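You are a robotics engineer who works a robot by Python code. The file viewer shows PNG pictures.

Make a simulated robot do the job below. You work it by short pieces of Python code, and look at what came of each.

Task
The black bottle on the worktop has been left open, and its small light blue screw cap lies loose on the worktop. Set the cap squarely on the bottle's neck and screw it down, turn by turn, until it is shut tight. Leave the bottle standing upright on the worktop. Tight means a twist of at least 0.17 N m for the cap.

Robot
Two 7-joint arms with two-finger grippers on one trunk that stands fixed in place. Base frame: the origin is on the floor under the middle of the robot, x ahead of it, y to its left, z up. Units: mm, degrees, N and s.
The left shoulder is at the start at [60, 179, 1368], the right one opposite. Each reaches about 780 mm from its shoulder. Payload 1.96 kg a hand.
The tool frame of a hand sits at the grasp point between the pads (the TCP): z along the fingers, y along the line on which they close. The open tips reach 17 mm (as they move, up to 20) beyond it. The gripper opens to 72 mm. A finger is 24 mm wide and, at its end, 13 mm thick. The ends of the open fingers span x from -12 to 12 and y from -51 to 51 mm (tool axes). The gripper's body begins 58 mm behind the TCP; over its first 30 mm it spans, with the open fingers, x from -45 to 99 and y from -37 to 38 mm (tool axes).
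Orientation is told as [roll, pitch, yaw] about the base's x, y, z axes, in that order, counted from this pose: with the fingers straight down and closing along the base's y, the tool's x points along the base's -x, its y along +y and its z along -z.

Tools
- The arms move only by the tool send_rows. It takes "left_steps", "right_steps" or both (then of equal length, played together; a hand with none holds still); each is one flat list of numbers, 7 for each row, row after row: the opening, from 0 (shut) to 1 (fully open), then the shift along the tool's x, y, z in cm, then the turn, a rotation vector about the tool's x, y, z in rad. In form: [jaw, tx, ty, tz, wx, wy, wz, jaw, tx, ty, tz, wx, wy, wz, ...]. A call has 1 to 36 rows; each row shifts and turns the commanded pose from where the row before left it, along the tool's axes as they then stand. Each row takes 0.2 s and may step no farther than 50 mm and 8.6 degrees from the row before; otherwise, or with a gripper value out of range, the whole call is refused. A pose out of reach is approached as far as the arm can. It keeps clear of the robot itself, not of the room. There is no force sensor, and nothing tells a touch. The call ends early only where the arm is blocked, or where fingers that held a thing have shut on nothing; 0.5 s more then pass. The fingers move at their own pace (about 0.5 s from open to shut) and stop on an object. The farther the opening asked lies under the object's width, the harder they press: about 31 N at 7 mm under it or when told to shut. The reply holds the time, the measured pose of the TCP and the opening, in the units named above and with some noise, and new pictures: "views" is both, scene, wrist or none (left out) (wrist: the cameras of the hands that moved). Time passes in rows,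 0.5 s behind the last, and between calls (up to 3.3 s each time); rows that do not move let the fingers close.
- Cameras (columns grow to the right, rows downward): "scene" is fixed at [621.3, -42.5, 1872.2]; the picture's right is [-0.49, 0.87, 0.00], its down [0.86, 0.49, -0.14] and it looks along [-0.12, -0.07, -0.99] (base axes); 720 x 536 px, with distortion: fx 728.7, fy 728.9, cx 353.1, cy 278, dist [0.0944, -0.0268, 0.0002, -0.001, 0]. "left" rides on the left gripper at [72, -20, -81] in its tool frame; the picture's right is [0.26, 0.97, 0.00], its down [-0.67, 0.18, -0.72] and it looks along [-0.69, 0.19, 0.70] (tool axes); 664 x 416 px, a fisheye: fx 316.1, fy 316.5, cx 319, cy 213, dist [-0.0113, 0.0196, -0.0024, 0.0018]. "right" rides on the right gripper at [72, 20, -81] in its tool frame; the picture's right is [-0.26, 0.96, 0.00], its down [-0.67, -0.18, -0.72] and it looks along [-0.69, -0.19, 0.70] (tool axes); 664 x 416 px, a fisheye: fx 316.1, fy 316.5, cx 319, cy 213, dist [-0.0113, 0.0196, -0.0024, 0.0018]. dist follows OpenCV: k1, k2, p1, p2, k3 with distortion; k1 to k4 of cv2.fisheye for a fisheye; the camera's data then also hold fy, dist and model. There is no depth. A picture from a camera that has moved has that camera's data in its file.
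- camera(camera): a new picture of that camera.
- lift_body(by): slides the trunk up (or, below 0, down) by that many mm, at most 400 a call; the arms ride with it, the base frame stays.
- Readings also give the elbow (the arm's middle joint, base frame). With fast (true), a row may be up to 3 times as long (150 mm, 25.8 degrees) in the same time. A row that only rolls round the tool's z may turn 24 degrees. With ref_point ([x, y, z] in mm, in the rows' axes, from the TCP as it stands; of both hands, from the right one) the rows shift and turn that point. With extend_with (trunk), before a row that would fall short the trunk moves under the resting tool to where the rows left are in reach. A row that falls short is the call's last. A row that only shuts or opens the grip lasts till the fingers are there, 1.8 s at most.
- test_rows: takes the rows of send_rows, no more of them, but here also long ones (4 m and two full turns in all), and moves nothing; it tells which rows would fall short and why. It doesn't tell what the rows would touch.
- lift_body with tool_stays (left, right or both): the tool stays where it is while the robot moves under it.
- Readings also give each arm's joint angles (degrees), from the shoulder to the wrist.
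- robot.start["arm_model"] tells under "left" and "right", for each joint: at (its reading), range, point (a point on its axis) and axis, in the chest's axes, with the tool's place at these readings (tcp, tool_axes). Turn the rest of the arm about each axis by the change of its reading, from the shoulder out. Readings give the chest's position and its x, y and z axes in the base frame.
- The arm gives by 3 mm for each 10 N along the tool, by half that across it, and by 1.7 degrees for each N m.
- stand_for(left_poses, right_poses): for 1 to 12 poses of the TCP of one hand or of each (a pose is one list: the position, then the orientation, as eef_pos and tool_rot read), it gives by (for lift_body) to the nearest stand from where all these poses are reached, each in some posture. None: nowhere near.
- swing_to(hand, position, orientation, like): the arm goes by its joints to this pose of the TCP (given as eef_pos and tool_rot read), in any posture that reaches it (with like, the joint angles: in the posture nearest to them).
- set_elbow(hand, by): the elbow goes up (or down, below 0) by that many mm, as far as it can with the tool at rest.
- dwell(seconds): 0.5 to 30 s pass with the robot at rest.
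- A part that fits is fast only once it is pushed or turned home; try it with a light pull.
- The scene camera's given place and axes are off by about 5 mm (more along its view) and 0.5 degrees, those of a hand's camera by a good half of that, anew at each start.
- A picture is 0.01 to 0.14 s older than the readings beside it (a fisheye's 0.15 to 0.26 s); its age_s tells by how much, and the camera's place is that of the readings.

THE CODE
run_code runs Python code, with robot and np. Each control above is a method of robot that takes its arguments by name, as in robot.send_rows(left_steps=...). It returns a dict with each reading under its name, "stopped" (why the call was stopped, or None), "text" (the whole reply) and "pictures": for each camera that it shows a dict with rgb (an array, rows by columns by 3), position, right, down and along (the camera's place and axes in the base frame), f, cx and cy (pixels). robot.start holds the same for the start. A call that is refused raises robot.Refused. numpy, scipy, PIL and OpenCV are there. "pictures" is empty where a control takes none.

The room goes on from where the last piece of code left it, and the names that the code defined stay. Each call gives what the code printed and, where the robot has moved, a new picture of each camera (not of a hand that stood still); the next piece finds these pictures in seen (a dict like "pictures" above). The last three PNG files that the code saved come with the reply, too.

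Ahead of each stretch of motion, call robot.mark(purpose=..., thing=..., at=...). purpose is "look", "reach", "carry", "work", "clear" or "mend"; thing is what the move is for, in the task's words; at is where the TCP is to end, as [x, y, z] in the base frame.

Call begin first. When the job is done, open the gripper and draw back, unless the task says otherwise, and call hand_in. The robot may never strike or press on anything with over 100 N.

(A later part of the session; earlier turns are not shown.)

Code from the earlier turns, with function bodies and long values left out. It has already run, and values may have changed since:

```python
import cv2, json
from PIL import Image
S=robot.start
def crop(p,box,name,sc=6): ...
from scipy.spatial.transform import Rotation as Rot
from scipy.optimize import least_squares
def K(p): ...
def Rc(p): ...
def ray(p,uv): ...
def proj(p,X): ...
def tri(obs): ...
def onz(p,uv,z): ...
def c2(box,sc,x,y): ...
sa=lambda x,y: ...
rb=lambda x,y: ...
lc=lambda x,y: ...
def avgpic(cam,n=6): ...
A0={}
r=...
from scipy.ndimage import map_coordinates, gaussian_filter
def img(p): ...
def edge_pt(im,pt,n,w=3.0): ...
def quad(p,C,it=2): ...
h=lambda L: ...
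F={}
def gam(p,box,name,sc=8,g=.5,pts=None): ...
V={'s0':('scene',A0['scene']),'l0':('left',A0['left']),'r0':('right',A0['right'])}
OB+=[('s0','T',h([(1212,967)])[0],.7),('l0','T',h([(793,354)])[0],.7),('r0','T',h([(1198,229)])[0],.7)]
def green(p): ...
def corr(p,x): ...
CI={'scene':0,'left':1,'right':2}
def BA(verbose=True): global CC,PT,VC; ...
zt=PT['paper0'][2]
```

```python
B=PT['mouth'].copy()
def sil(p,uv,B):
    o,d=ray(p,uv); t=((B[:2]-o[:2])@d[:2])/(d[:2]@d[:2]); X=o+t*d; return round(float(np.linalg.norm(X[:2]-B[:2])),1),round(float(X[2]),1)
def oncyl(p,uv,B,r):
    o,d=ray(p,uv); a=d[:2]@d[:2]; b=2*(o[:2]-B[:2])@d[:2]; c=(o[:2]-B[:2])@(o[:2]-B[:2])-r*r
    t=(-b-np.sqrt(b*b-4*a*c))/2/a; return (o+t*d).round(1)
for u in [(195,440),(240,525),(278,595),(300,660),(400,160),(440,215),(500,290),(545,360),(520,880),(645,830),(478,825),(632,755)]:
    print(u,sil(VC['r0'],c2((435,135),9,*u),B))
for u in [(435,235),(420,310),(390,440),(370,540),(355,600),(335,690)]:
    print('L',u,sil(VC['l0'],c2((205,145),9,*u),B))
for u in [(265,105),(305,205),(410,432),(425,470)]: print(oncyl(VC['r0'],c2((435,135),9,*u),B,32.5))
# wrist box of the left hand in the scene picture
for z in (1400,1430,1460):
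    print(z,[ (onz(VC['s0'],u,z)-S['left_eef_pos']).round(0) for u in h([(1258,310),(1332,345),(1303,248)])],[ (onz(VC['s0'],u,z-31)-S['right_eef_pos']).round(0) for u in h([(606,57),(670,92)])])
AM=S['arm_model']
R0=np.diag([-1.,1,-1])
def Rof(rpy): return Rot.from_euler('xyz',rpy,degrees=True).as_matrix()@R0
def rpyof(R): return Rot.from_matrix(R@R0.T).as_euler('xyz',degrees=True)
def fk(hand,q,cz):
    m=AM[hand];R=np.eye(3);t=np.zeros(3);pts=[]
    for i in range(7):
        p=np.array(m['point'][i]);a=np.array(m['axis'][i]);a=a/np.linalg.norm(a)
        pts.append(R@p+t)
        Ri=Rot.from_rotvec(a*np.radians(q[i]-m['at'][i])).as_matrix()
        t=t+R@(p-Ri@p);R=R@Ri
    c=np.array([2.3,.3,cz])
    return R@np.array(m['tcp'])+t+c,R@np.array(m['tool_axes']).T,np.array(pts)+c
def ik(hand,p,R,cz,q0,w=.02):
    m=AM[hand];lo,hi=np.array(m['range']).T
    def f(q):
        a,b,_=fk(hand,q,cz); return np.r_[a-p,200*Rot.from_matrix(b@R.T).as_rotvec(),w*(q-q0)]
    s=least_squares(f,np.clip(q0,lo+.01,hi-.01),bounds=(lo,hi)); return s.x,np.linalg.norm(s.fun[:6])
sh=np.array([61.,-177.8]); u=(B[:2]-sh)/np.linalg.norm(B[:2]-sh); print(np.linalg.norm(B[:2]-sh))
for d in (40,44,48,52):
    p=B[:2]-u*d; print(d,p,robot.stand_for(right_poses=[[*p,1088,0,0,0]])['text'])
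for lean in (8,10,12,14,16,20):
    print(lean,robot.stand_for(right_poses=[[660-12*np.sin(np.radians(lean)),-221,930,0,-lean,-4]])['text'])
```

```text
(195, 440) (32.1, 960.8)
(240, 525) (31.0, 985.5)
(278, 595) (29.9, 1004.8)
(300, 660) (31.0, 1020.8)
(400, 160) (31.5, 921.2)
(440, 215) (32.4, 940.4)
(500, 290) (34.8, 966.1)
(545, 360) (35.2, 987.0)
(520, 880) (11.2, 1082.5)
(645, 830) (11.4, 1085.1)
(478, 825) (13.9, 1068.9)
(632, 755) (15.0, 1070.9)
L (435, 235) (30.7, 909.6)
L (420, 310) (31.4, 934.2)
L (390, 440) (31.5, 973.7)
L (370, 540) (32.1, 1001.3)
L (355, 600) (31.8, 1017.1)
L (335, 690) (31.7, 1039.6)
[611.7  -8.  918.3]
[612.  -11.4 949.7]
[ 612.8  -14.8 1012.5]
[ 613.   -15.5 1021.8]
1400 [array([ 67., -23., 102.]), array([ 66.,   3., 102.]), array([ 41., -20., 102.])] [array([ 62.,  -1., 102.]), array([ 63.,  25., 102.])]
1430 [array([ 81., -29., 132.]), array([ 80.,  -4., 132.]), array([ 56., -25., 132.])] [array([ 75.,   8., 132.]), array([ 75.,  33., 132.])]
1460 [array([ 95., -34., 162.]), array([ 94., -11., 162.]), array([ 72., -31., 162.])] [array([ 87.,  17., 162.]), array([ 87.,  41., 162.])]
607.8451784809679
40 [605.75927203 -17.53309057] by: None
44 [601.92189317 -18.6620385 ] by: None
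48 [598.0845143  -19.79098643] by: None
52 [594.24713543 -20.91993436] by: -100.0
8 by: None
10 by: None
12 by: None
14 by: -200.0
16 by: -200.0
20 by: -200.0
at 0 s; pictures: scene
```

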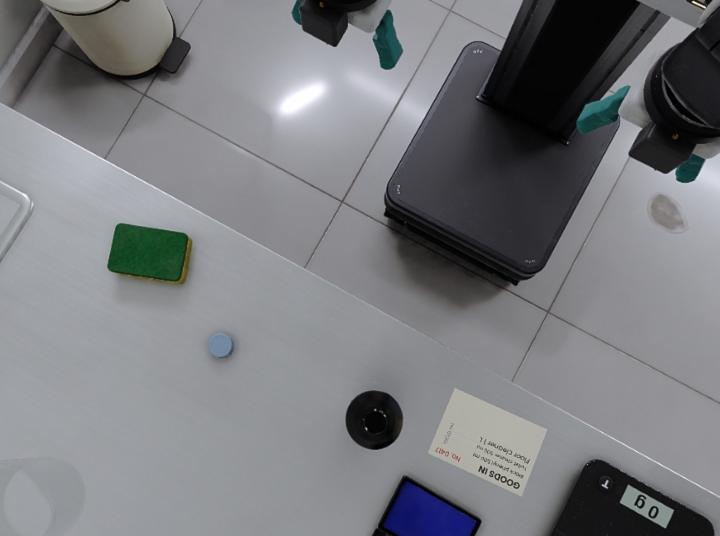

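```python
def row(jaw,p0,Ra,p1,Rb):
    return [float(jaw),*(Ra.T@(np.array(p1)-p0)/10),*Rot.from_matrix(Ra.T@Rb).as_rotvec()]
def rows_from(p0,Ra,poses):
    out=[]
    for jaw,p,R in poses:
        out+=row(jaw,np.array(p0,float),Ra,p,R); p0,Ra=np.array(p,float),R
    return [float(x) for x in out]
pr,Rr=np.array(S['right_eef_pos']),Rof(S['right_tool_rot'])
pl,Rl=np.array(S['left_eef_pos']),Rof(S['left_tool_rot'])
ds=list(range(540,600,5))
r=robot.test_rows(right_steps=rows_from(pr,Rr,[(1,[*(sh+u*d),1181],R0) for d in ds])); print(ds,r)
for lean in (20,25,30,35,40):
    print(lean,robot.test_rows(right_steps=rows_from(pr,Rr,[(1,[657,-221,930],Rof([0,-lean,-4]))]))['text'])
for cz in (1180,1270):
  for az in (-15,-30,-45,-60,-75):
    for tilt in (15,):
      for G in ([644,-6,1003],[590,-25,1003]):
        q=np.array(S['left_joint angles']); Rg=Rof([0,-90+tilt,az]); rv=Rot.from_matrix(Rl.T@Rg).as_rotvec()
        for s in np.linspace(0,1,6)[1:]:
            q,e=ik('left',pl+(np.array(G)-pl)*s,Rl@Rot.from_rotvec(rv*s).as_matrix(),1368.6+(cz-1368.6)*s,q)
        pts=fk('left',q,cz)[2]
        print(cz,az,G[0],q.round(0),round(e,1),pts[3].round(0),pts[5].round(0),np.linalg.norm(pts[5]-pts[1]).round(0))
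```

```text
[540, 545, 550, 555, 560, 565, 570, 575, 580, 585, 590, 595] {'stopped': None, 'text': 'right hand would fall short: row 1, 2, 3, 4, 5, 6, 7, 8, 9, 10, 11, 12 (row 1: joint 6 at its end (1 is at the shoulder); short by 49.0 mm and 0.0 degrees; no clear posture reaches the last pose from here; it does with the tool turned by [21.0, -21.0, 0.0] degrees about the base axes; with extend_with the robot looks for a place from which the rows are in reach)', 'right hand would fall short': 'row 1, 2, 3, 4, 5, 6, 7, 8, 9, 10, 11, 12 (row 1: joint 6 at its end (1 is at the shoulder); short by 49.0 mm and 0.0 degrees; no clear posture reaches the last pose from here; it does with the tool turned by [21.0, -21.0, 0.0] degrees about the base axes; with extend_with the robot looks for a place from which the rows are in reach)', 'pictures': {}}
20 right hand would fall short: row 1 (row 1: the arm is stretched; short by 7.0 mm and 0.0 degrees; the last pose is in reach with the trunk moved by -150.0 mm; with extend_with the robot looks for a place from which the rows are in reach)
25 every row is in reach
30 every row is in reach
35 every row is in reach
40 every row is in reach
1180 -15 644 [-42.  61. -30.  94.   6. -43.  24.] 0.0 [ 257.   23. 1285.] [ 469.   41. 1052.] 449.0
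1180 -15 590 [-58.  61. -39. 106.  12. -46.  30.] 0.0 [ 211.  -21. 1288.] [ 415.   22. 1052.] 408.0
1180 -30 644 [ -6.  57.   8.  92. -25. -44.   6.] 0.0 [ 304.  149. 1300.] [ 487.   85. 1052.] 455.0
1180 -30 590 [-18.  51.  -1. 105. -16. -52.   8.] 0.0 [ 281.  108. 1324.] [ 433.   66. 1052.] 409.0
1180 -45 644 [ 28.  75.  50.  86. -69. -22.   1.] 0.0 [ 309.  281. 1229.] [ 516.  122. 1052.] 476.0
1180 -45 590 [ 24.  65.  42. 100. -49. -33. -10.] 0.0 [ 303.  262. 1273.] [ 462.  103. 1052.] 428.0
1180 -60 644 [ 36.  97.  76.  73.  -4.  21. -94.] 0.0 [ 295.  311. 1138.] [ 553.  151. 1052.] 510.0
1180 -60 590 [ 44.  98.  76.  91. -15.  10. -86.] 0.0 [ 276.  339. 1133.] [ 499.  132. 1052.] 459.0
1180 -75 644 [  22.   86.   51.   54.   32.   49. -113.] 0.0 [ 322.  255. 1180.] [ 597.  169. 1052.] 551.0
1180 -75 590 [  16.   68.   29.   77.   71.   51. -136.] 0.0 [ 317.  235. 1254.] [ 543.  150. 1052.] 500.0
1270 -15 644 [-39.  77. -26.  83.  12. -48.  21.] 0.0 [ 280.   21. 1303.] [ 469.   41. 1052.] 483.0
1270 -15 590 [-53.  76. -32.  95.  20. -52.  26.] 0.0 [ 239.  -23. 1309.] [ 415.   22. 1052.] 445.0
1270 -30 644 [-11.  73.   2.  81. -23. -50.   9.] 0.0 [ 324.  126. 1318.] [ 487.   85. 1052.] 488.0
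1270 -30 590 [-22.  68.  -5.  95. -13. -59.   9.] 0.0 [ 307.   85. 1340.] [ 433.   66. 1052.] 446.0
1270 -45 644 [ 13.  81.  29.  74. -65. -38.   9.] 0.0 [ 329.  224. 1284.] [ 516.  122. 1052.] 508.0
1270 -45 590 [  9.  73.  23.  90. -50. -47.  -1.] 0.0 [ 328.  206. 1318.] [ 462.  103. 1052.] 463.0
1270 -60 644 [ 33. 116.  86.  60. -24.  27. -95.] 0.0 [ 283.  280. 1149.] [ 553.  151. 1052.] 539.0
1270 -60 590 [ 43. 120.  82.  80. -40.  18. -82.] 0.0 [ 254.  313. 1133.] [ 499.  132. 1052.] 492.0
1270 -75 644 [  17.  108.   72.   33.    3.   55. -109.] 0.1 [ 313.  222. 1178.] [ 597.  169. 1052.] 579.0
1270 -75 590 [  34.  110.   76.   65.  -10.   38. -105.] 0.0 [ 288.  292. 1171.] [ 543.  150. 1052.] 530.0
at 0 s; pictures: scene
```

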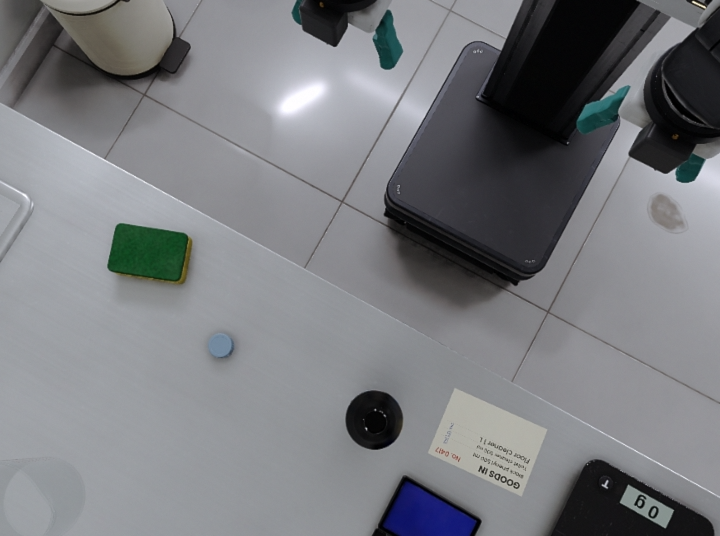

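```python
def camat(hand,p,R):
    q=dict(A0[hand]); sg=1 if hand=='right' else -1
    R00=Rof(S[hand+'_tool_rot']); M=R00.T@Rc(A0[hand]); t=R00.T@(A0[hand]['position']-S[hand+'_eef_pos'])
    q['position']=np.array(p)+R@t; q['right'],q['down'],q['along']=(R@M).T; return q
for az in (-35,-45):
  RL=Rof([0,-75,az]); G=np.array([644,-6,1002.]); pre=G-RL[:,2]*85
  W=np.array([578,-70.])
  Rp=Rof([0,-25,-4]); gc=np.array([657,-221,932.])
  print('pre',pre,proj(camat('left',pre,RL),[gc,gc+Rp@[72,20,-81],gc+Rp@[120,20,-110]]))
  L=[(1,pre,RL),(1,pre,RL),(1,G,RL),(.8,[*W,1002],RL)]
  Rr_=[(.7,gc-Rp[:,2]*55,Rp),(.7,gc,Rp),(.4,[590,-170,1120],Rof([0,-25,70])),(.4,[590,-130,1120],Rof([0,-25,70]))]
  for yaw in (80,60,40,20): Rr_.append((.4,[*W,1092],Rof([0,-25,yaw])))
  for yaw in (100,175,90,0,-60,-150): Rr_.append((.6,[*W,1088],Rof([0,0,yaw])))
  L+=[L[-1]]*(len(Rr_)-len(L))
  print(az,robot.test_rows(left_steps=rows_from(pl,Rl,L),right_steps=rows_from(pr,Rr,Rr_))['text'])
  for z in (1080,1070,1060,1040):
    print(z,robot.test_rows(left_steps=rows_from(pl,Rl,L[:5]),right_steps=rows_from(pr,Rr,Rr_[:4]+[(.6,[*W,z],Rof([0,0,az]))]))['text'])
```

```text
pre [ 576.7445902    41.09274492 1023.99961883] [[159.4210243  -23.36430377]
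 [ 64.2028094   14.99399746]
 [ -7.04464431  26.80509912]]
-35 every row is in reach
1080 every row is in reach
1070 every row is in reach
1060 every row is in reach
1040 every row is in reach
pre [ 585.94392034   52.05607966 1023.99961883] [[191.87263569 -17.63881631]
 [ 97.96865708  15.29467592]
 [ 33.16648066  23.55922315]]
-45 every row is in reach
1080 every row is in reach
1070 every row is in reach
1060 every row is in reach
1040 every row is in reach
at 0 s; pictures: scene
```

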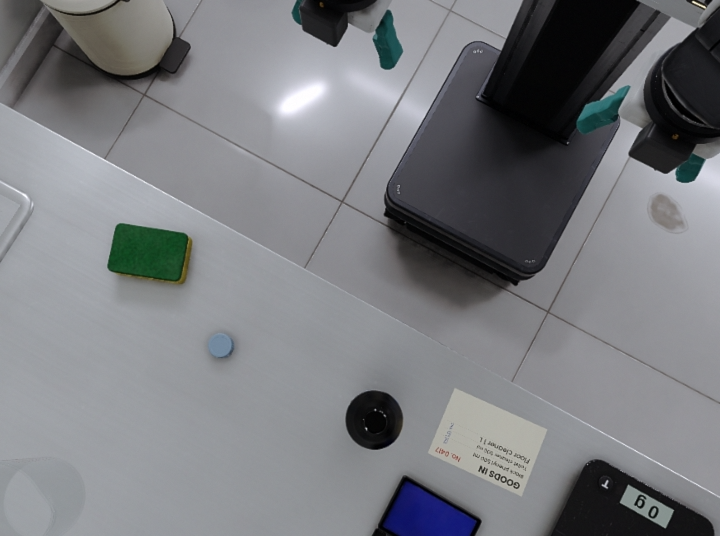

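```python
CMD={'left':[1.,pl.copy(),Rl.copy()],'right':[1.,pr.copy(),Rr.copy()]}
LOG=[]
def ease(n):
    t=np.arange(1,n+1)/n; return .35*t+.65*(3*t**2-2*t**3)
def path(hand,p1,R1=None,jaw=None,n=8,ctrl=None,start=None,lin=False):
    j0,p0,Ra=start or CMD[hand]; R1=Ra if R1 is None else R1; jaw=j0 if jaw is None else jaw
    C=[np.array(p0,float)]+[np.array(c,float) for c in (ctrl or [])]+[np.array(p1,float)]
    rv=Rot.from_matrix(Ra.T@R1).as_rotvec(); out=[]
    for s in (np.arange(1,n+1)/n if lin else ease(n)):
        D=C
        while len(D)>1: D=[a*(1-s)+b*s for a,b in zip(D,D[1:])]
        out.append((jaw,D[0],Ra@Rot.from_rotvec(rv*s).as_matrix()))
    return out
def go(left=None,right=None,views='none',test=False,quiet=False):
    global last
    kw={}
    n=max(len(x) for x in (left,right) if x)
    PP={}
    for hnd,L in (('left',left),('right',right)):
        if L: L=L+[L[-1]]*(n-len(L)); PP[hnd]=L; kw[hnd+'_steps']=rows_from(CMD[hnd][1],CMD[hnd][2],L)
    t=robot.test_rows(**kw)['text']
    if test or 'every row' not in t:
        print(t,{k:(np.linalg.norm(np.reshape(v,(-1,7))[:,1:4],axis=1).max().round(2),np.degrees(np.linalg.norm(np.reshape(v,(-1,7))[:,4:],axis=1)).max().round(1)) for k,v in kw.items()}); return
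    r=robot.send_rows(views=views,**kw); last=r
    for hnd,L in PP.items(): CMD[hnd]=[L[-1][0],np.array(L[-1][1],float),L[-1][2]]
    LOG.append((r,{k:list(v) for k,v in CMD.items()}))
    if r['stopped']: print('STOPPED',r['text'])
    if not quiet: show(r)
    return r
def err(r,hnd):
    return np.array(r[hnd+'_eef_pos'])-CMD[hnd][1],np.degrees(Rot.from_matrix(Rof(r[hnd+'_tool_rot'])@CMD[hnd][2].T).as_rotvec())
def show(r):
    print('t',r['time'],'chest',r['chest position'])
    for hnd in CMD:
        e,w=err(r,hnd); print(hnd,r[hnd+'_eef_pos'],r[hnd+'_tool_rot'],'gap',r[hnd+'_finger_gap'],'err',e.round(1),w.round(2),r[hnd+'_joint angles'])
RL=Rof([0,-75,-45]); G=np.array([644,-6,1002.]); preL=G-RL[:,2]*85
Rp=Rof([0,-25,-4]); gc=np.array([657,-221,932.]); preR=gc-Rp[:,2]*55
L=path('left',preL,RL,1,14,[preL-RL[:,2]*90+[0,0,30]]); Rw=path('right',preR,Rp,.7,14,[preR-Rp[:,2]*130])
robot.mark(purpose='reach',thing='light blue screw cap (right hand) and black bottle (left hand)',at=preR.round().tolist())
go(L,Rw)
```

```text
t 4.5 chest [4.0, -0.1, 1367.1]
left [585.4, 54.7, 1025.0] [-0.8, -74.9, -44.2] gap 72.0 err [-0.5  2.6  1. ] [-0.08  0.22  0.03] [34.5, 96.2, 40.6, 80.4, -83.2, -34.9, -3.3]
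right [633.4, -216.7, 983.5] [0.2, -24.9, -3.8] gap 50.1 err [-0.4  2.7  1.7] [0.19 0.09 0.28] [3.1, 80.1, -1.4, 61.7, 5.8, 13.2, -4.5]
at 5 s; pictures: scene, right, left
```

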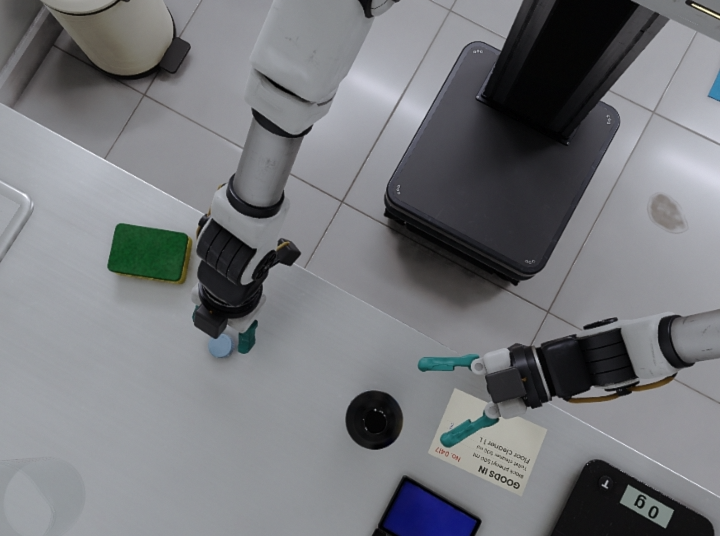

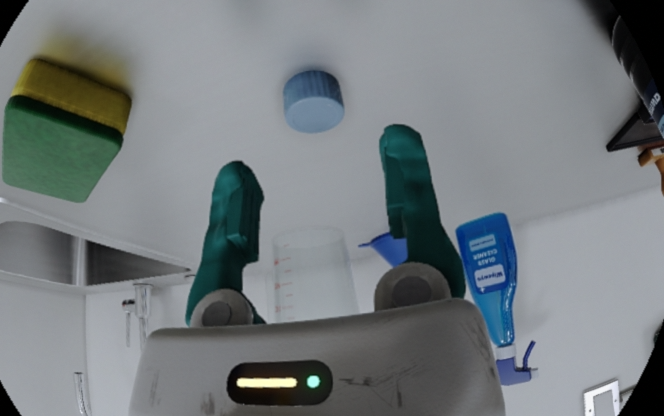

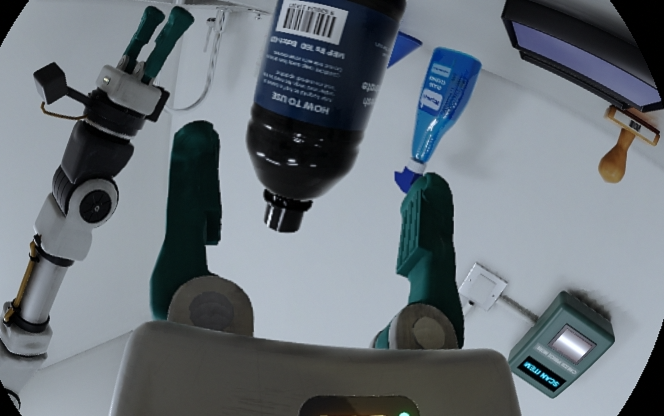

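```python
A1={c:avgpic(c,4)[0] for c in('scene','left','right')}
def tcp_from_cam(hand,p):
    sg=1 if hand=='right' else -1
    M=np.array(AM[hand]['tool_axes'])@np.array(S['chest axes'])@Rc(A0[hand])
    R=Rc(p)@M.T; u_,s_,vt=np.linalg.svd(R); R=u_@vt
    return p['position']-R@np.array([72,20*sg,-81.]),R
def fkr(hand,r):
    p,R,_=fk(hand,r[hand+'_joint angles'],0); p=p-[2.3,.3,0]; C=np.array(r['chest axes']).T
    return C@p+r['chest position'],C@R
for hnd in CMD:
    for A,r in ((A0,S),(A1,last)):
        a,Ra=tcp_from_cam(hnd,A[hnd]); b,Rb=fkr(hnd,r)
        print(hnd,'cam',a.round(1),'fk',b.round(1),'read',r[hnd+'_eef_pos'],np.degrees(Rot.from_matrix(Ra@Rof(r[hnd+'_tool_rot']).T).as_rotvec()).round(2),np.degrees(Rot.from_matrix(Rb@Rof(r[hnd+'_tool_rot']).T).as_rotvec()).round(2))
    print(CMD[hnd][1],seen[hnd]['position'],A1[hnd]['position'])
pR,RR=tcp_from_cam('right',A1['right']); lc1=corr(A1['left'],CC[1])
pts=[pR+RR@np.array(x) for x in [(0,0,0),(72,20,-81),(99,20,-58),(99,20,-88),(99,38,-88),(-45,38,-58),(-45,0,-58),(0,31,17),(0,-31,17),(-80,0,-130)]]
gam(A1['left'],(20,0,210,190),'a.png',6,.6,proj(lc1,pts))
gam(A1['left'],(230,0,420,245),'b.png',5,.6)
gam(A1['right'],(265,55,365,145),'c.png',10,.8);
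```

```text
left cam [ 335.1   65.6 1299.5] fk [ 334.7   67.6 1300.2] read [333.8, 66.0, 1298.0] [0.01 0.01 0.08] [-0.02 -0.08  0.17]
left cam [ 585.7   53.2 1026.5] fk [ 584.2   54.3 1025.1] read [585.4, 54.7, 1025.0] [-0.17 -0.17 -0.11] [-0.12 -0.15  0.05]
[ 585.94392034   52.05607966 1023.99961883] [503.1 107.5 977.7] [503.1 107.5 977.7]
right cam [ 350.  -197.2 1266.6] fk [ 350.6 -196.6 1268.7] read [350.9, -198.7, 1266.7] [-0.01 -0.11  0.08] [ 0.01 -0.2   0.09]
right cam [ 634.2 -216.9  981.9] fk [ 633.  -216.6  984. ] read [633.4, -216.7, 983.5] [ 0.1  -0.06  0.01] [ 0.08 -0.06 -0.1 ]
[ 633.81261683 -219.37858022  981.84692829] [ 536.2 -190.7 1025.1] [ 536.2 -190.7 1025.1]
at 5 s; pictures: a.png, b.png, c.png
```

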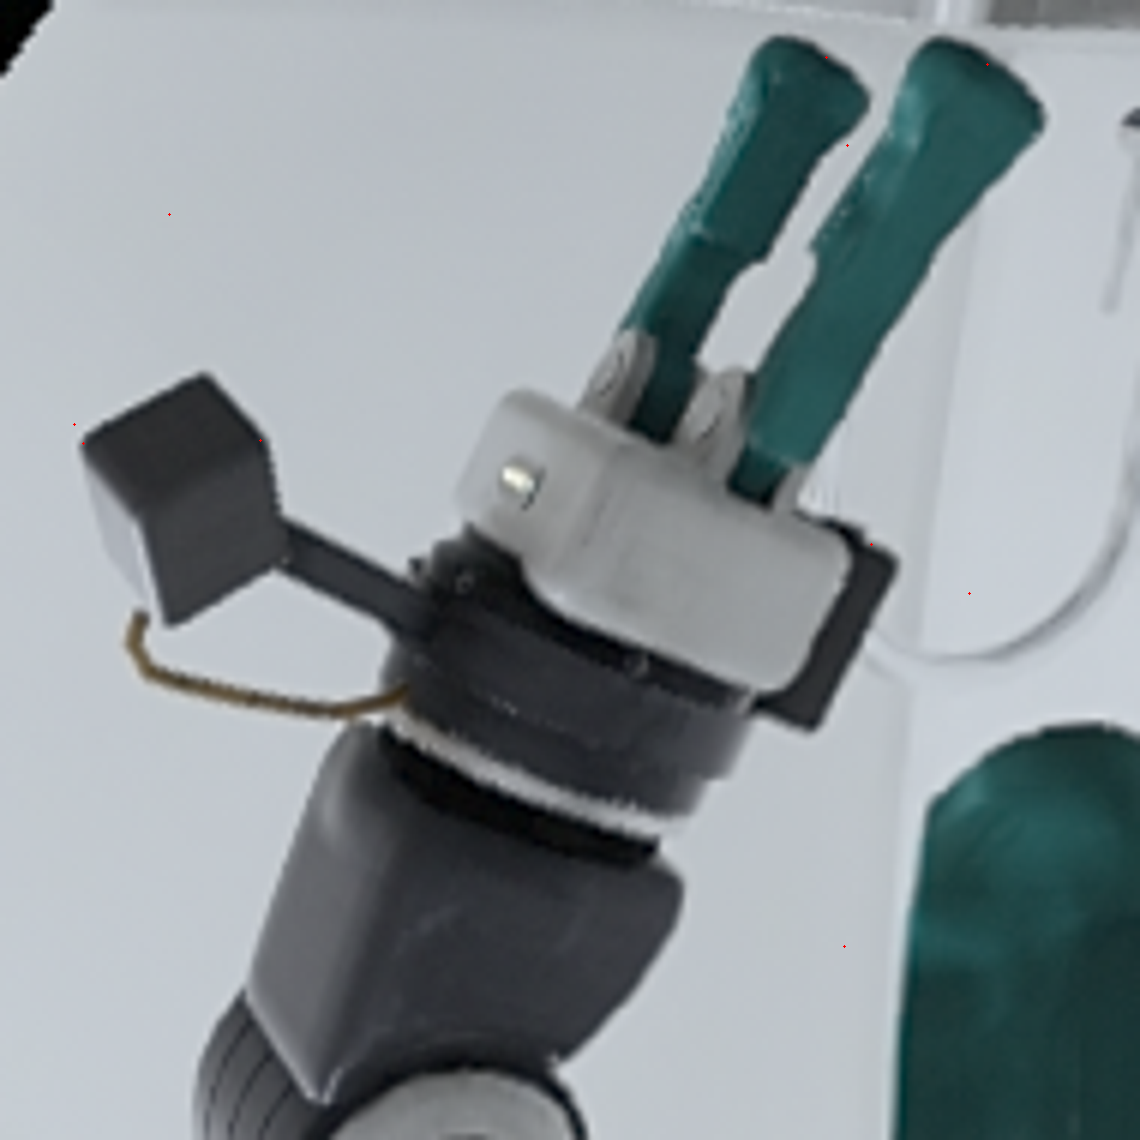

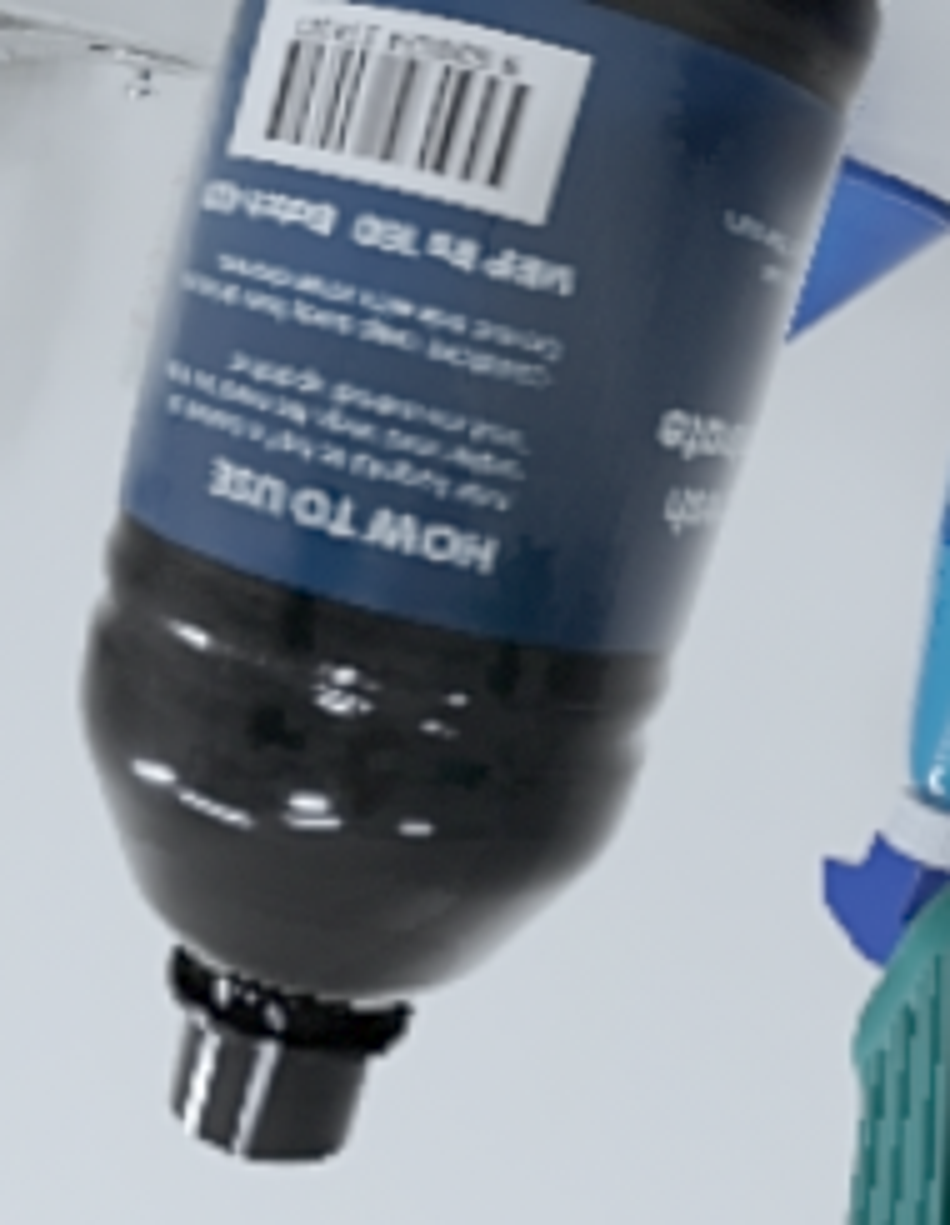

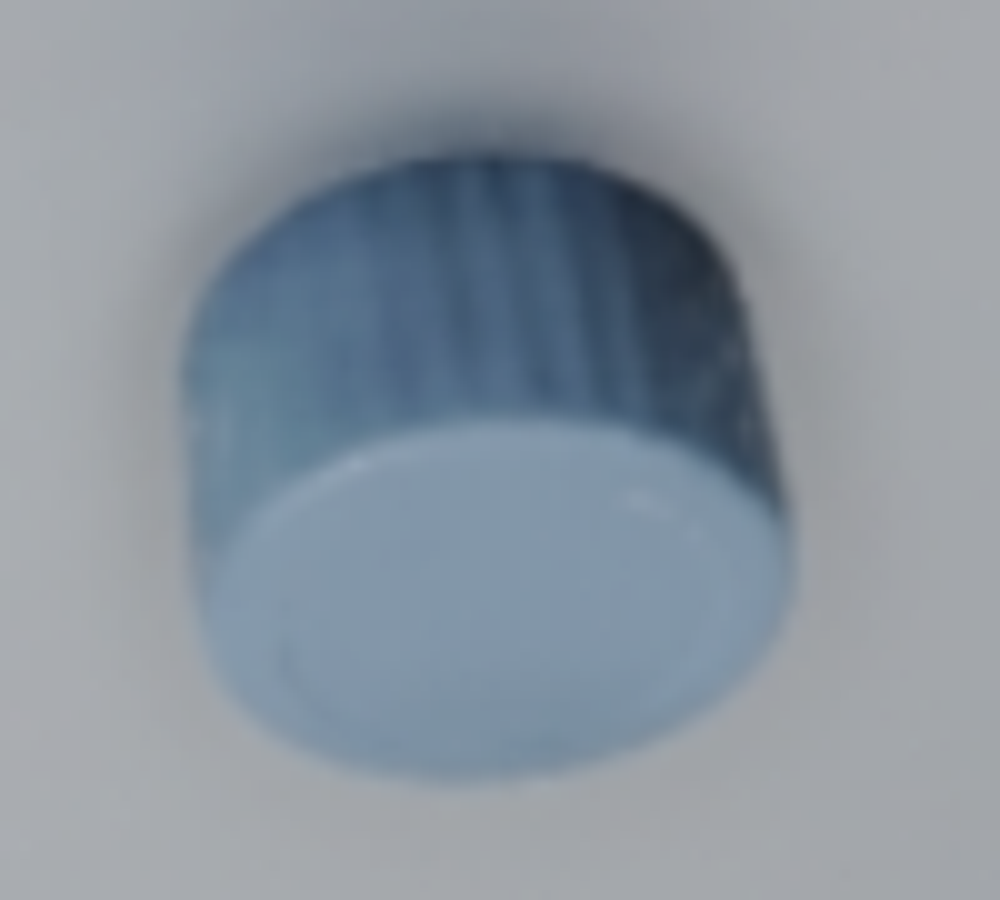

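```python
pL,RLm=tcp_from_cam('left',A1['left'])
pts=[pL+RLm@np.array(x) for x in [(0,0,0),(0,36,0),(0,-36,0),(0,38,17),(0,-38,17),(0,51,17),(0,-51,17),(0,0,-58)]]
gam(A1['scene'],(400,330,540,460),'a.png',8,.7,proj(VC['s0'],pts))
gam(A1['left'],(140,105,480,365),'b.png',4,.5)
gam(A1['right'],(170,105,480,345),'c.png',4,.5);
```

```text
at 5 s; pictures: a.png, b.png, c.png
```

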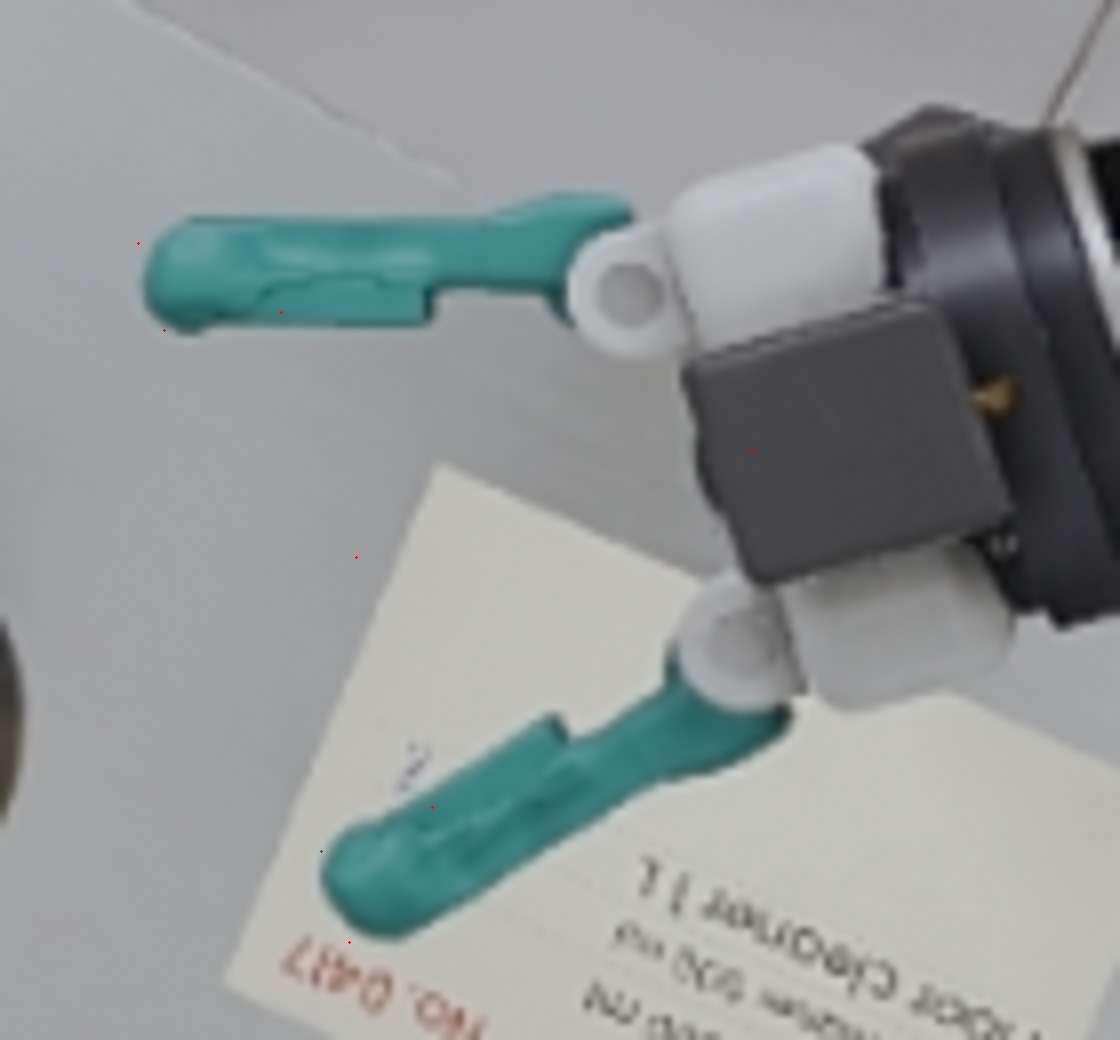

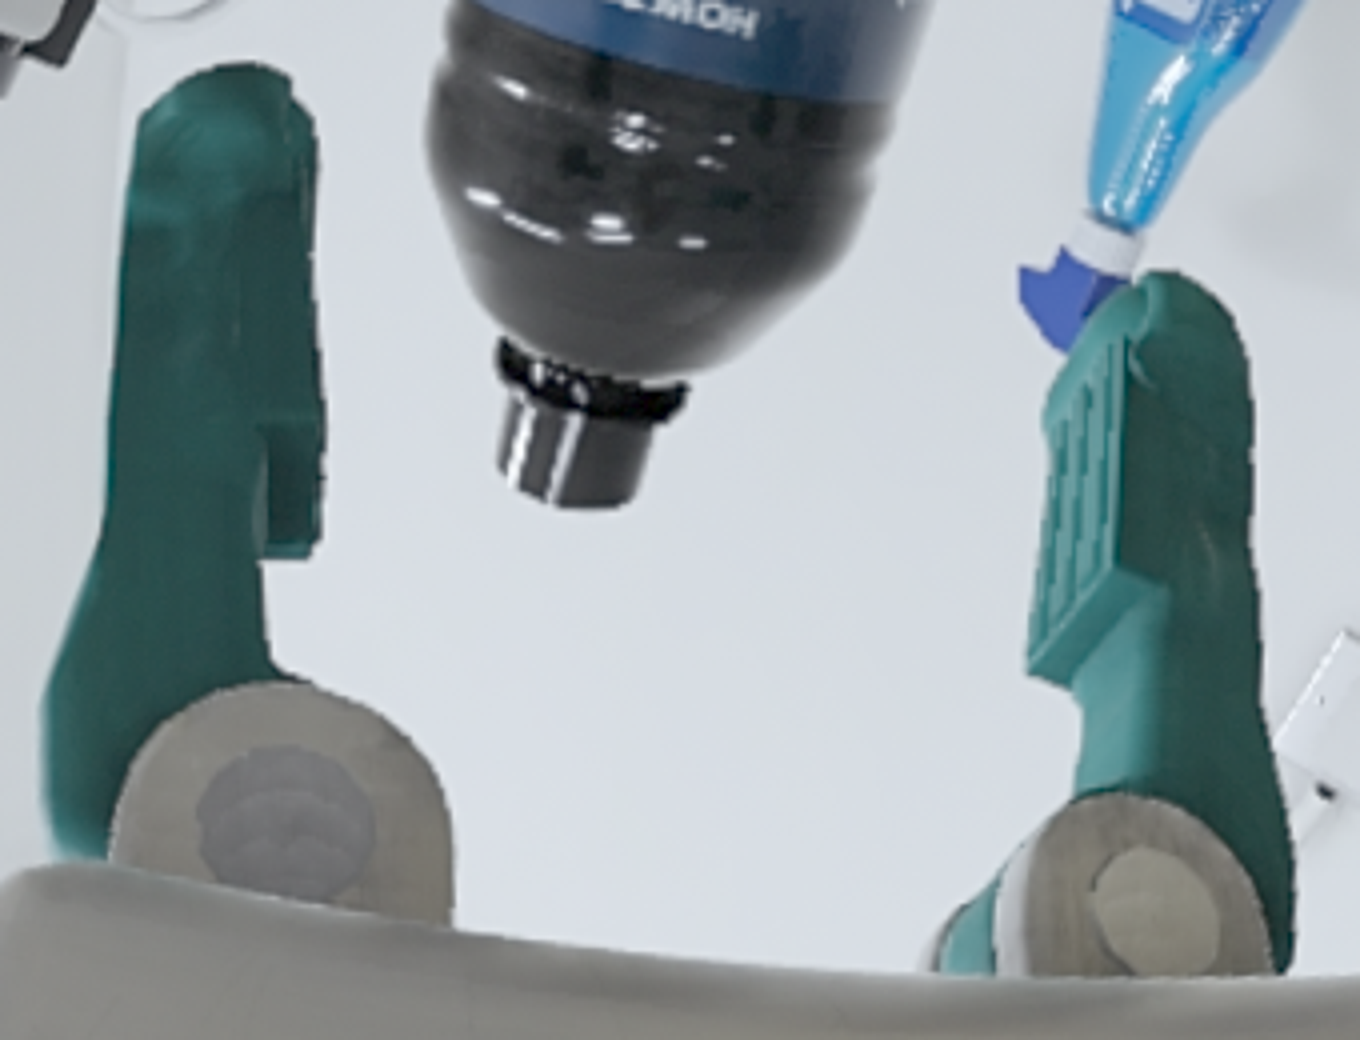

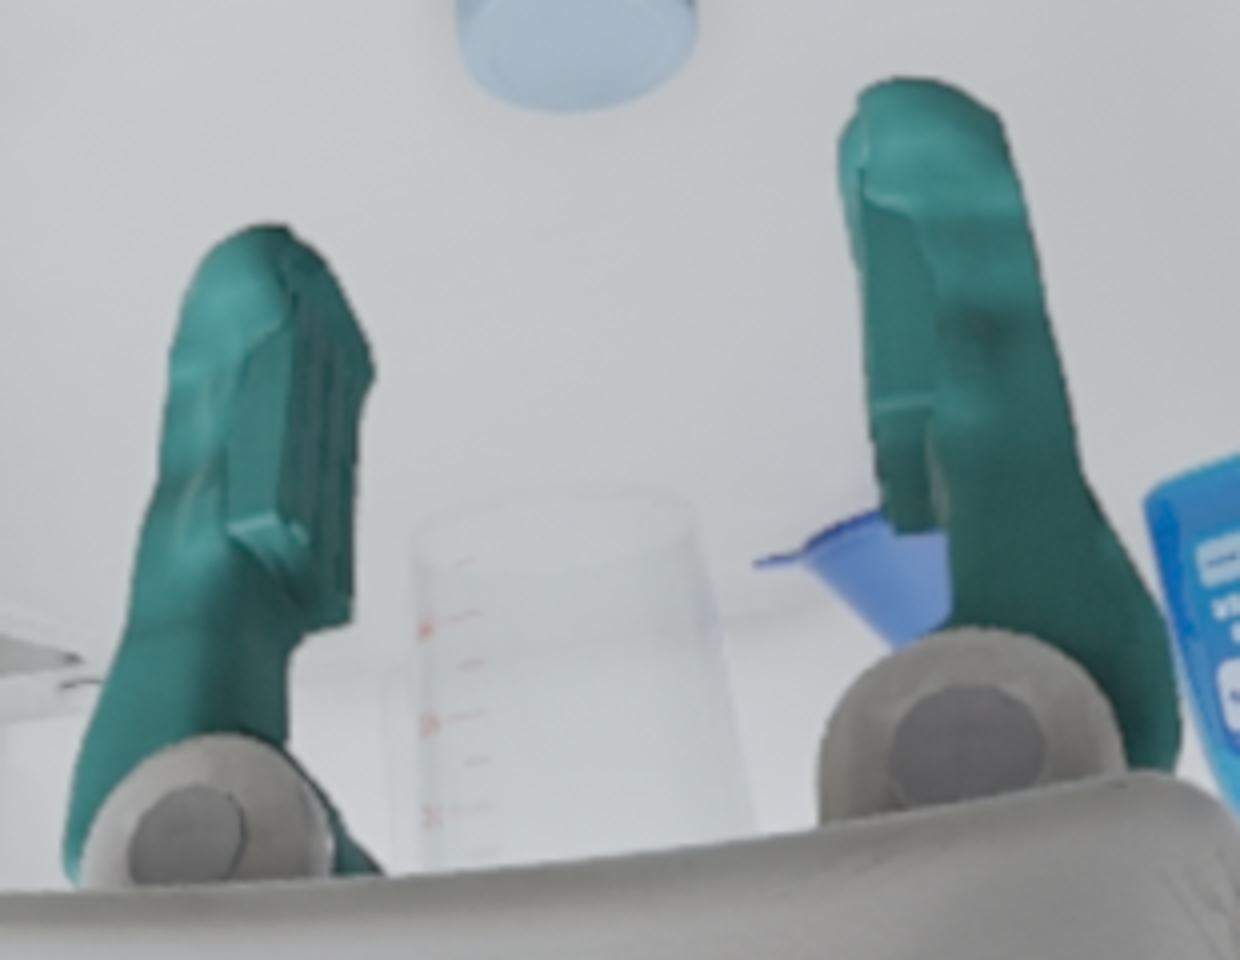

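```python
MT={hnd:np.array([[.26*-sg,.96,0],[-.67,-.18*sg,-.72],[-.69,-.19*sg,.70]]).T for hnd,sg in(('left',-1),('right',1))}
# better nominal mount: average of the readings, mirrored
Ms=[]
for hnd in CMD:
    for A,r in ((A0,S),(A1,last)):
        M=Rof(r[hnd+'_tool_rot']).T@Rc(A[hnd]); 
        if hnd=='left': M=np.diag([1,-1,1])@M@np.diag([-1,1,1])
        Ms.append(M)
M=Rot.from_matrix(Ms).mean().as_matrix(); print(M.T.round(4))
al=M[:,2]; rt=np.cross(al,[0,0,1.]); rt/=np.linalg.norm(rt); rt*=np.sign(rt[1]); M=np.array([rt,np.cross(al,rt),al]).T; print(M.T.round(4))
MT={'right':M,'left':np.diag([1,-1,1])@M@np.diag([-1,1,1])}; TT={'right':np.array([72,20,-81.]),'left':np.array([72,-20,-81.])}
def best_pose(hnd,r,pic=None):
    b,Rb=fkr(hnd,r); ps=[b,np.array(r[hnd+'_eef_pos'])]; Rs=[Rb,Rof(r[hnd+'_tool_rot'])]
    if pic is not None:
        R=Rc(pic)@MT[hnd].T; ps.append(pic['position']-R@TT[hnd]); Rs.append(R)
    return np.mean(ps,0),Rot.from_matrix(Rs).mean().as_matrix()
HP={'l0':('left',*best_pose('left',S,A0['left'])),'r0':('right',*best_pose('right',S,A0['right'])),'l1':('left',*best_pose('left',last,A1['left'])),'r1':('right',*best_pose('right',last,A1['right']))}
def hpose(X,v):
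    hnd,p,R=HP[v]; d=X['v'+v]; return p+d[:3],Rot.from_rotvec(np.radians(d[3:])).as_matrix()@R
def mkcam(hnd,p,R,c):
    q={k:A0[hnd][k] for k in('f','fy','cx','cy','dist','model')}; q['position']=p+R@TT[hnd]; q['right'],q['down'],q['along']=(R@MT[hnd]).T
    return corr(q,c)
def camsof(X):
    C={'s0':corr(A0['scene'],X['cs'])}
    for v in HP: C[v]=mkcam(HP[v][0],*hpose(X,v),X['c'+v[0]])
    return C
def rays(p,U):
    a=np.array(U,float).reshape(-1,1,2)
    n=(cv2.fisheye.undistortPoints if p['model']=='fisheye' else cv2.undistortPoints)(a,K(p),np.array(p['dist'],float)).reshape(-1,2)
    d=np.c_[n,np.ones(len(n))]@Rc(p).T; return np.array(p['position']),d/np.linalg.norm(d,axis=1)[:,None]
TH=np.linspace(0,2*np.pi,181)
def circ(c,r,ax=(0,0,1)):
    ax=np.array(ax,float); ax/=np.linalg.norm(ax); e1=np.cross(ax,[0,1,0.]); e1/=np.linalg.norm(e1); e2=np.cross(ax,e1)
    return np.array(c)+r*(np.outer(np.cos(TH),e1)+np.outer(np.sin(TH),e2))
def rcirc(p,U,c,r,ax=(0,0,1)):
    Q=proj(p,circ(c,r,ax)); U=np.array(U); m=(Q[1:]+Q[:-1])/2; i=np.argmin(((U[:,None]-m[None])**2).sum(2),1)
    e=Q[i+1]-Q[i]; w=U-Q[i]; return (e[:,0]*w[:,1]-e[:,1]*w[:,0])/np.linalg.norm(e,axis=1)
def rcyl(p,U,c,r,ax=(0,0,1)):
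    o,d=rays(p,U); n=np.cross(d,ax); n/=np.linalg.norm(n,axis=1)[:,None]
    return (np.abs(n@(np.array(c)-o))-r)/np.linalg.norm(np.array(c)-o)*p['f']
cc=lambda box,sc,L:[c2(box,sc,*u) for u in L]
capTop=cc((265,55),10,[(208,620),(240,540),(300,480),(400,432),(520,415),(640,430),(730,472),(790,560),(765,640),(690,715),(590,764),(470,783),(350,768),(255,715)])
capBot=cc((265,55),10,[(200,310),(260,238),(340,186),(430,158),(520,153),(600,167),(680,205),(725,258)])
capSide=cc((265,55),10,[(184,400),(190,500),(752,330),(775,450)])
botSide=cc((230,0),5,[(225,60),(198,170),(168,300),(143,420),(125,500),(845,130),(815,235),(775,370),(730,495),(680,630)])
neckSide=cc((230,0),5,[(180,1030),(172,1090),(365,1075),(352,1130)])
neckTop=cc((230,0),5,[(185,1128),(220,1149),(260,1160),(300,1163),(335,1157)])
scOut=cc((335,380),12,[(130,475),(818,490),(470,125),(480,838),(232,228),(715,228),(722,730),(232,728)])
TOOLF=[('l1','l1','hub',(1,-1),c2((140,105),4,286,826),.5),('l1','l1','hub',(1,1),c2((140,105),4,1157,912),.7),
('r1','r1','hub',(1,-1),c2((170,105),4,187,843),.7),('r1','r1','hub',(1,1),c2((170,105),4,967,754),.5),
('s0','l1','hub',(-1,-1),c2((400,330),8,634,294),.3),('s0','l1','hub',(-1,1),c2((400,330),8,741,645),.3),
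('l1','l1','pad',(1,-1),c2((140,105),4,316,426),.7),('l1','l1','pad',(-1,-1),c2((140,105),4,310,558),.5),('l1','l1','pad',(1,1),c2((140,105),4,1117,567),.5),('l1','l1','pad',(-1,1),c2((140,105),4,1029,672),.5),
('s0','l1','pad',(-1,-1),c2((400,330),8,432,322),.6),('s0','l1','pad',(-1,1),c2((400,330),8,555,716),.6),
('r1','r1','pad50',(1,-1),c2((170,105),4,275,520),.7),('r1','r1','pad50',(-1,-1),c2((170,105),4,351,622),.5),('r1','r1','pad50',(1,1),c2((170,105),4,876,408),.7),('r1','r1','pad50',(-1,1),c2((170,105),4,895,533),.5)]
OB2=list(OB)+[('l1','bar0',c2((230,0),5,229,153),.4),('l1','bar1',c2((230,0),5,545,225),.4),('l0','bar0',c2((205,145),9,198,268),.7),('r0','bar0',c2((435,135),9,328,292),.7),('l0','bar1',c2((205,145),9,372,340),1.)]
X={'cs':CC[0].copy(),'cl':CC[1].copy(),'cr':CC[2].copy(),'hub':np.array([14,25,-51.]),'pad':np.array([9,29,-20.]),'pad50':np.array([9,23,-19.]),'dims':np.array([14.7,32,11.5,32.7,910.])}
for v in HP: X['v'+v]=np.zeros(6)
for n in PT: X['p'+n]=PT[n].copy()
X['pbar0']=np.array([612,-10,968.]);X['pbar1']=np.array([622,18,968.])
def res(X,parts=False):
    C=camsof(X); r={}; rc,rb_,rn,rs,zt=X['dims']
    for v in C:
        oo=[o for o in OB2 if o[0]==v]
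        if oo: r['pts'+v]=((proj(C[v],[X['p'+o[1]] for o in oo])-np.array([o[2] for o in oo]))/np.array([o[3] for o in oo])[:,None]).ravel()
    t=[]
    for v,hv,n,sg,uv,s in TOOLF:
        p,R=hpose(X,hv); t+=list((proj(C[v],p+R@(X[n]*[*sg,1]))[0]-uv)/s)
    r['tool']=np.array(t)
    r['prior']=np.r_[X['cs']/[4,4,7,.35,.35,.35],X['cl']/[2,2,3,.2,.2,.2],X['cr']/[2,2,3,.2,.2,.2]]
    r['views']=np.concatenate([X['v'+v]/[.6,.6,.6,.07,.07,.07] for v in HP])
    r['paper']=np.array([(X['ppaper%d'%i][2]-zt-.3)/.15 for i in range(4)])
    c=X['pcap']; m=X['pmouth']
    r['capTop']=rcirc(C['r1'],capTop,c,rc-.3)/.6; r['capBot']=rcirc(C['r1'],capBot,[*c[:2],zt],rc)/.6; r['capSide']=rcyl(C['r1'],capSide,c,rc)/.6
    r['capS']=rcirc(C['s0'],cc((190,310),5,[(92,175),(211,175),(151,115),(151,236)]),c,rc-.3)/.4
    r['bot']=rcyl(C['l1'],botSide,[*m[:2],985],rb_)/.7; r['neck']=rcyl(C['l1'],neckSide,m,rn)/.5; r['ntop']=rcirc(C['l1'],neckTop,m,rn-.2)/.5
    r['sc']=rcirc(C['s0'],scOut,[*m[:2],1030],rs)/.4; r['rs']=np.array([(rs-rb_-.3)/.5])
    if parts: return r
    return np.concatenate(list(r.values()))
def solve(X,res,keys=None):
    keys=keys or list(X); sz=np.cumsum([0]+[len(X[k]) for k in keys])
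    un=lambda x:{**X,**{k:x[sz[i]:sz[i+1]] for i,k in enumerate(keys)}}
    x0=np.concatenate([X[k] for k in keys])
    s=least_squares(lambda x:res(un(x+x0-1)),np.ones(len(x0)),loss='soft_l1',f_scale=2,diff_step=1e-4,max_nfev=40)
    sd=np.sqrt(np.diag(np.linalg.pinv(s.jac.T@s.jac))); return un(s.x+x0-1),un(sd)
X,SD=solve(X,res)
for k in X:
    if k[0]!='p' or k in('pad','pad50','pcap','pmouth','pbar0','pbar1'): print(k,X[k].round(2),SD[k].round(2))
for k,v in res(X,True).items(): print(k,np.sqrt((v**2).mean()).round(2),np.abs(v).max().round(1))
```

```text
[[-2.623e-01  9.650e-01  3.000e-04]
 [-6.734e-01 -1.828e-01 -7.163e-01]
 [-6.912e-01 -1.881e-01  6.978e-01]]
[[-0.2626  0.9649  0.    ]
 [-0.6733 -0.1832 -0.7163]
 [-0.6912 -0.1881  0.6978]]
cs [ 2.57 -2.01 -0.19  0.15 -0.2   0.53] [2.48 2.66 2.15 0.18 0.16 0.1 ]
cl [-0.02  0.29  5.04  0.16  0.38  0.08] [0.19 0.72 0.97 0.11 0.11 0.08]
cr [ 0.4   1.61 -3.71 -0.09  0.02 -0.07] [0.19 0.73 1.07 0.12 0.1  0.09]
hub [  8.53  24.94 -50.27] [0.36 0.21 0.95]
pad [  7.22  28.88 -21.6 ] [0.13 0.24 0.91]
pad50 [  7.32  23.67 -20.98] [0.15 0.22 0.91]
dims [ 15.36  32.18  12.29  32.58 911.8 ] [0.16 0.18 0.2  0.18 1.32]
vl0 [-0.34 -0.3   0.1  -0.02  0.02 -0.03] [0.6  0.59 0.57 0.07 0.07 0.07]
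vr0 [ 0.13  0.2   0.14  0.01 -0.    0.  ] [0.57 0.55 0.56 0.06 0.07 0.07]
vl1 [ 0.15 -0.14 -0.73 -0.04  0.05  0.02] [0.57 0.53 0.66 0.07 0.07 0.07]
vr1 [0.12 0.21 0.29 0.   0.   0.  ] [0.56 0.51 0.57 0.07 0.07 0.07]
pcap [ 658.98 -219.64  929.7 ] [1.01 0.62 1.2 ]
pmouth [ 643.12   -5.16 1089.57] [0.72 0.61 0.8 ]
pbar0 [612.22 -14.7  975.29] [0.92 0.88 0.84]
pbar1 [619.89  18.78 975.26] [1.91 1.46 0.84]
ptss0 0.37 1.2
ptsl0 0.55 1.4
ptsr0 0.57 1.4
ptsl1 0.05 0.1
tool 0.6 1.7
prior 0.86 1.9
views 0.41 1.2
paper 0.03 0.1
capTop 0.6 1.2
capBot 0.57 0.9
capSide 0.14 0.2
capS 0.66 0.9
bot 0.81 1.6
neck 1.22 1.7
ntop 0.75 1.1
sc 0.54 1.2
rs 0.2 0.2
at 5 s; pictures: none, as the robot has not moved
```

```python
OFF={'left':hpose(X,'l1')[0]-CMD['left'][1],'right':hpose(X,'r1')[0]-CMD['right'][1]}; print(OFF)
cap=X['pcap']; B=X['pmouth']
hd=Rp[:,2]*[1,1,0]; hd/=np.linalg.norm(hd)
gc=np.array([*(cap[:2]-4.1*hd[:2]),936.3])
G=np.array([*B[:2],995.5])-RL[:,2]*7
print(gc,G)
robot.mark(purpose='reach',thing='light blue screw cap (right hand) and black bottle (left hand)',at=gc.round().tolist())
go(path('left',G-OFF['left'],n=6),path('right',gc-OFF['right'],n=6))
```

```text
{'left': array([-0.67577744,  1.86938171,  0.73555501]), 'right': array([-0.20319674,  2.82772522,  1.52524156])}
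[ 654.89382791 -219.35613813  936.3       ] [ 6.38339797e+02 -3.80466506e-01  9.97311733e+02]
t 6.5 chest [4.3, -0.5, 1367.1]
left [638.5, -1.3, 997.8] [-0.7, -75.1, -44.1] gap 72.0 err [-0.5  0.9  1.2] [-0.2   0.06  0.22] [16.4, 105.1, 41.2, 53.8, -87.1, -33.7, 11.2]
right [656.2, -220.3, 936.4] [0.3, -24.9, -3.8] gap 50.1 err [1.1 1.9 1.6] [0.28 0.08 0.33] [3.2, 97.7, -2.6, 35.6, 5.7, 21.7, -3.3]
at 7 s; pictures: scene, right, left
```

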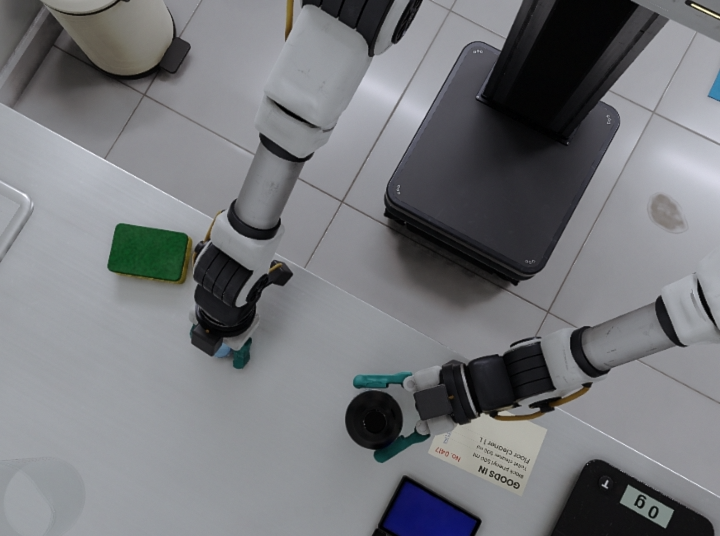

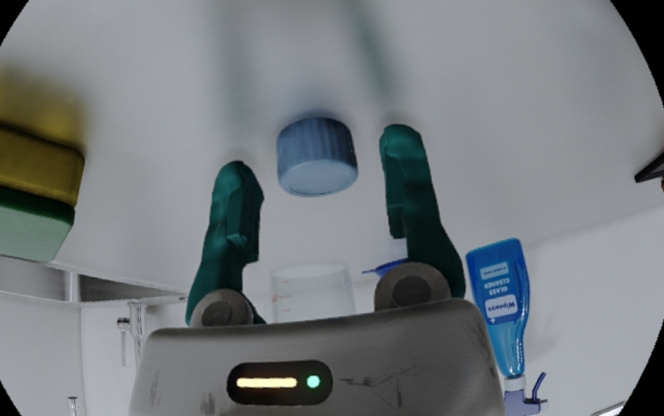

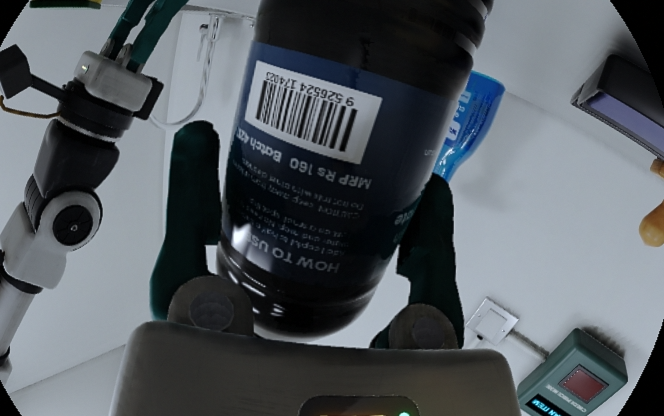

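```python
A2={c:avgpic(c,4)[0] for c in('scene','left','right')}
for hnd in CMD:
    v=hnd[0]+'2'; HP[v]=(hnd,*best_pose(hnd,last,A2[hnd])); X['v'+v]=np.zeros(6); print(HP[v][1],HP[v][1]-CMD[hnd][1])
C=camsof(X)
gam(A2['right'],(265,105,375,205),'a.png',10,.7,np.r_[proj(C['r2'],circ(cap,15.06)[::5]),proj(C['r2'],circ([*cap[:2],911.8],15.36)[::5])])
gam(A2['left'],(210,0,490,200),'b.png',5,.6,proj(C['l2'],[X['pbar0'],X['pbar1']]))
gam(A2['scene'],(335,355,465,475),'c.png',8,.6);
```

```text
[638.4594248   -1.75572175 998.44010614] [-0.55614984  0.49412646  1.86392783]
[ 655.60302065 -220.89599001  935.76609955] [0.505996   1.28787334 0.99134112]
at 7 s; pictures: a.png, b.png, c.png
```

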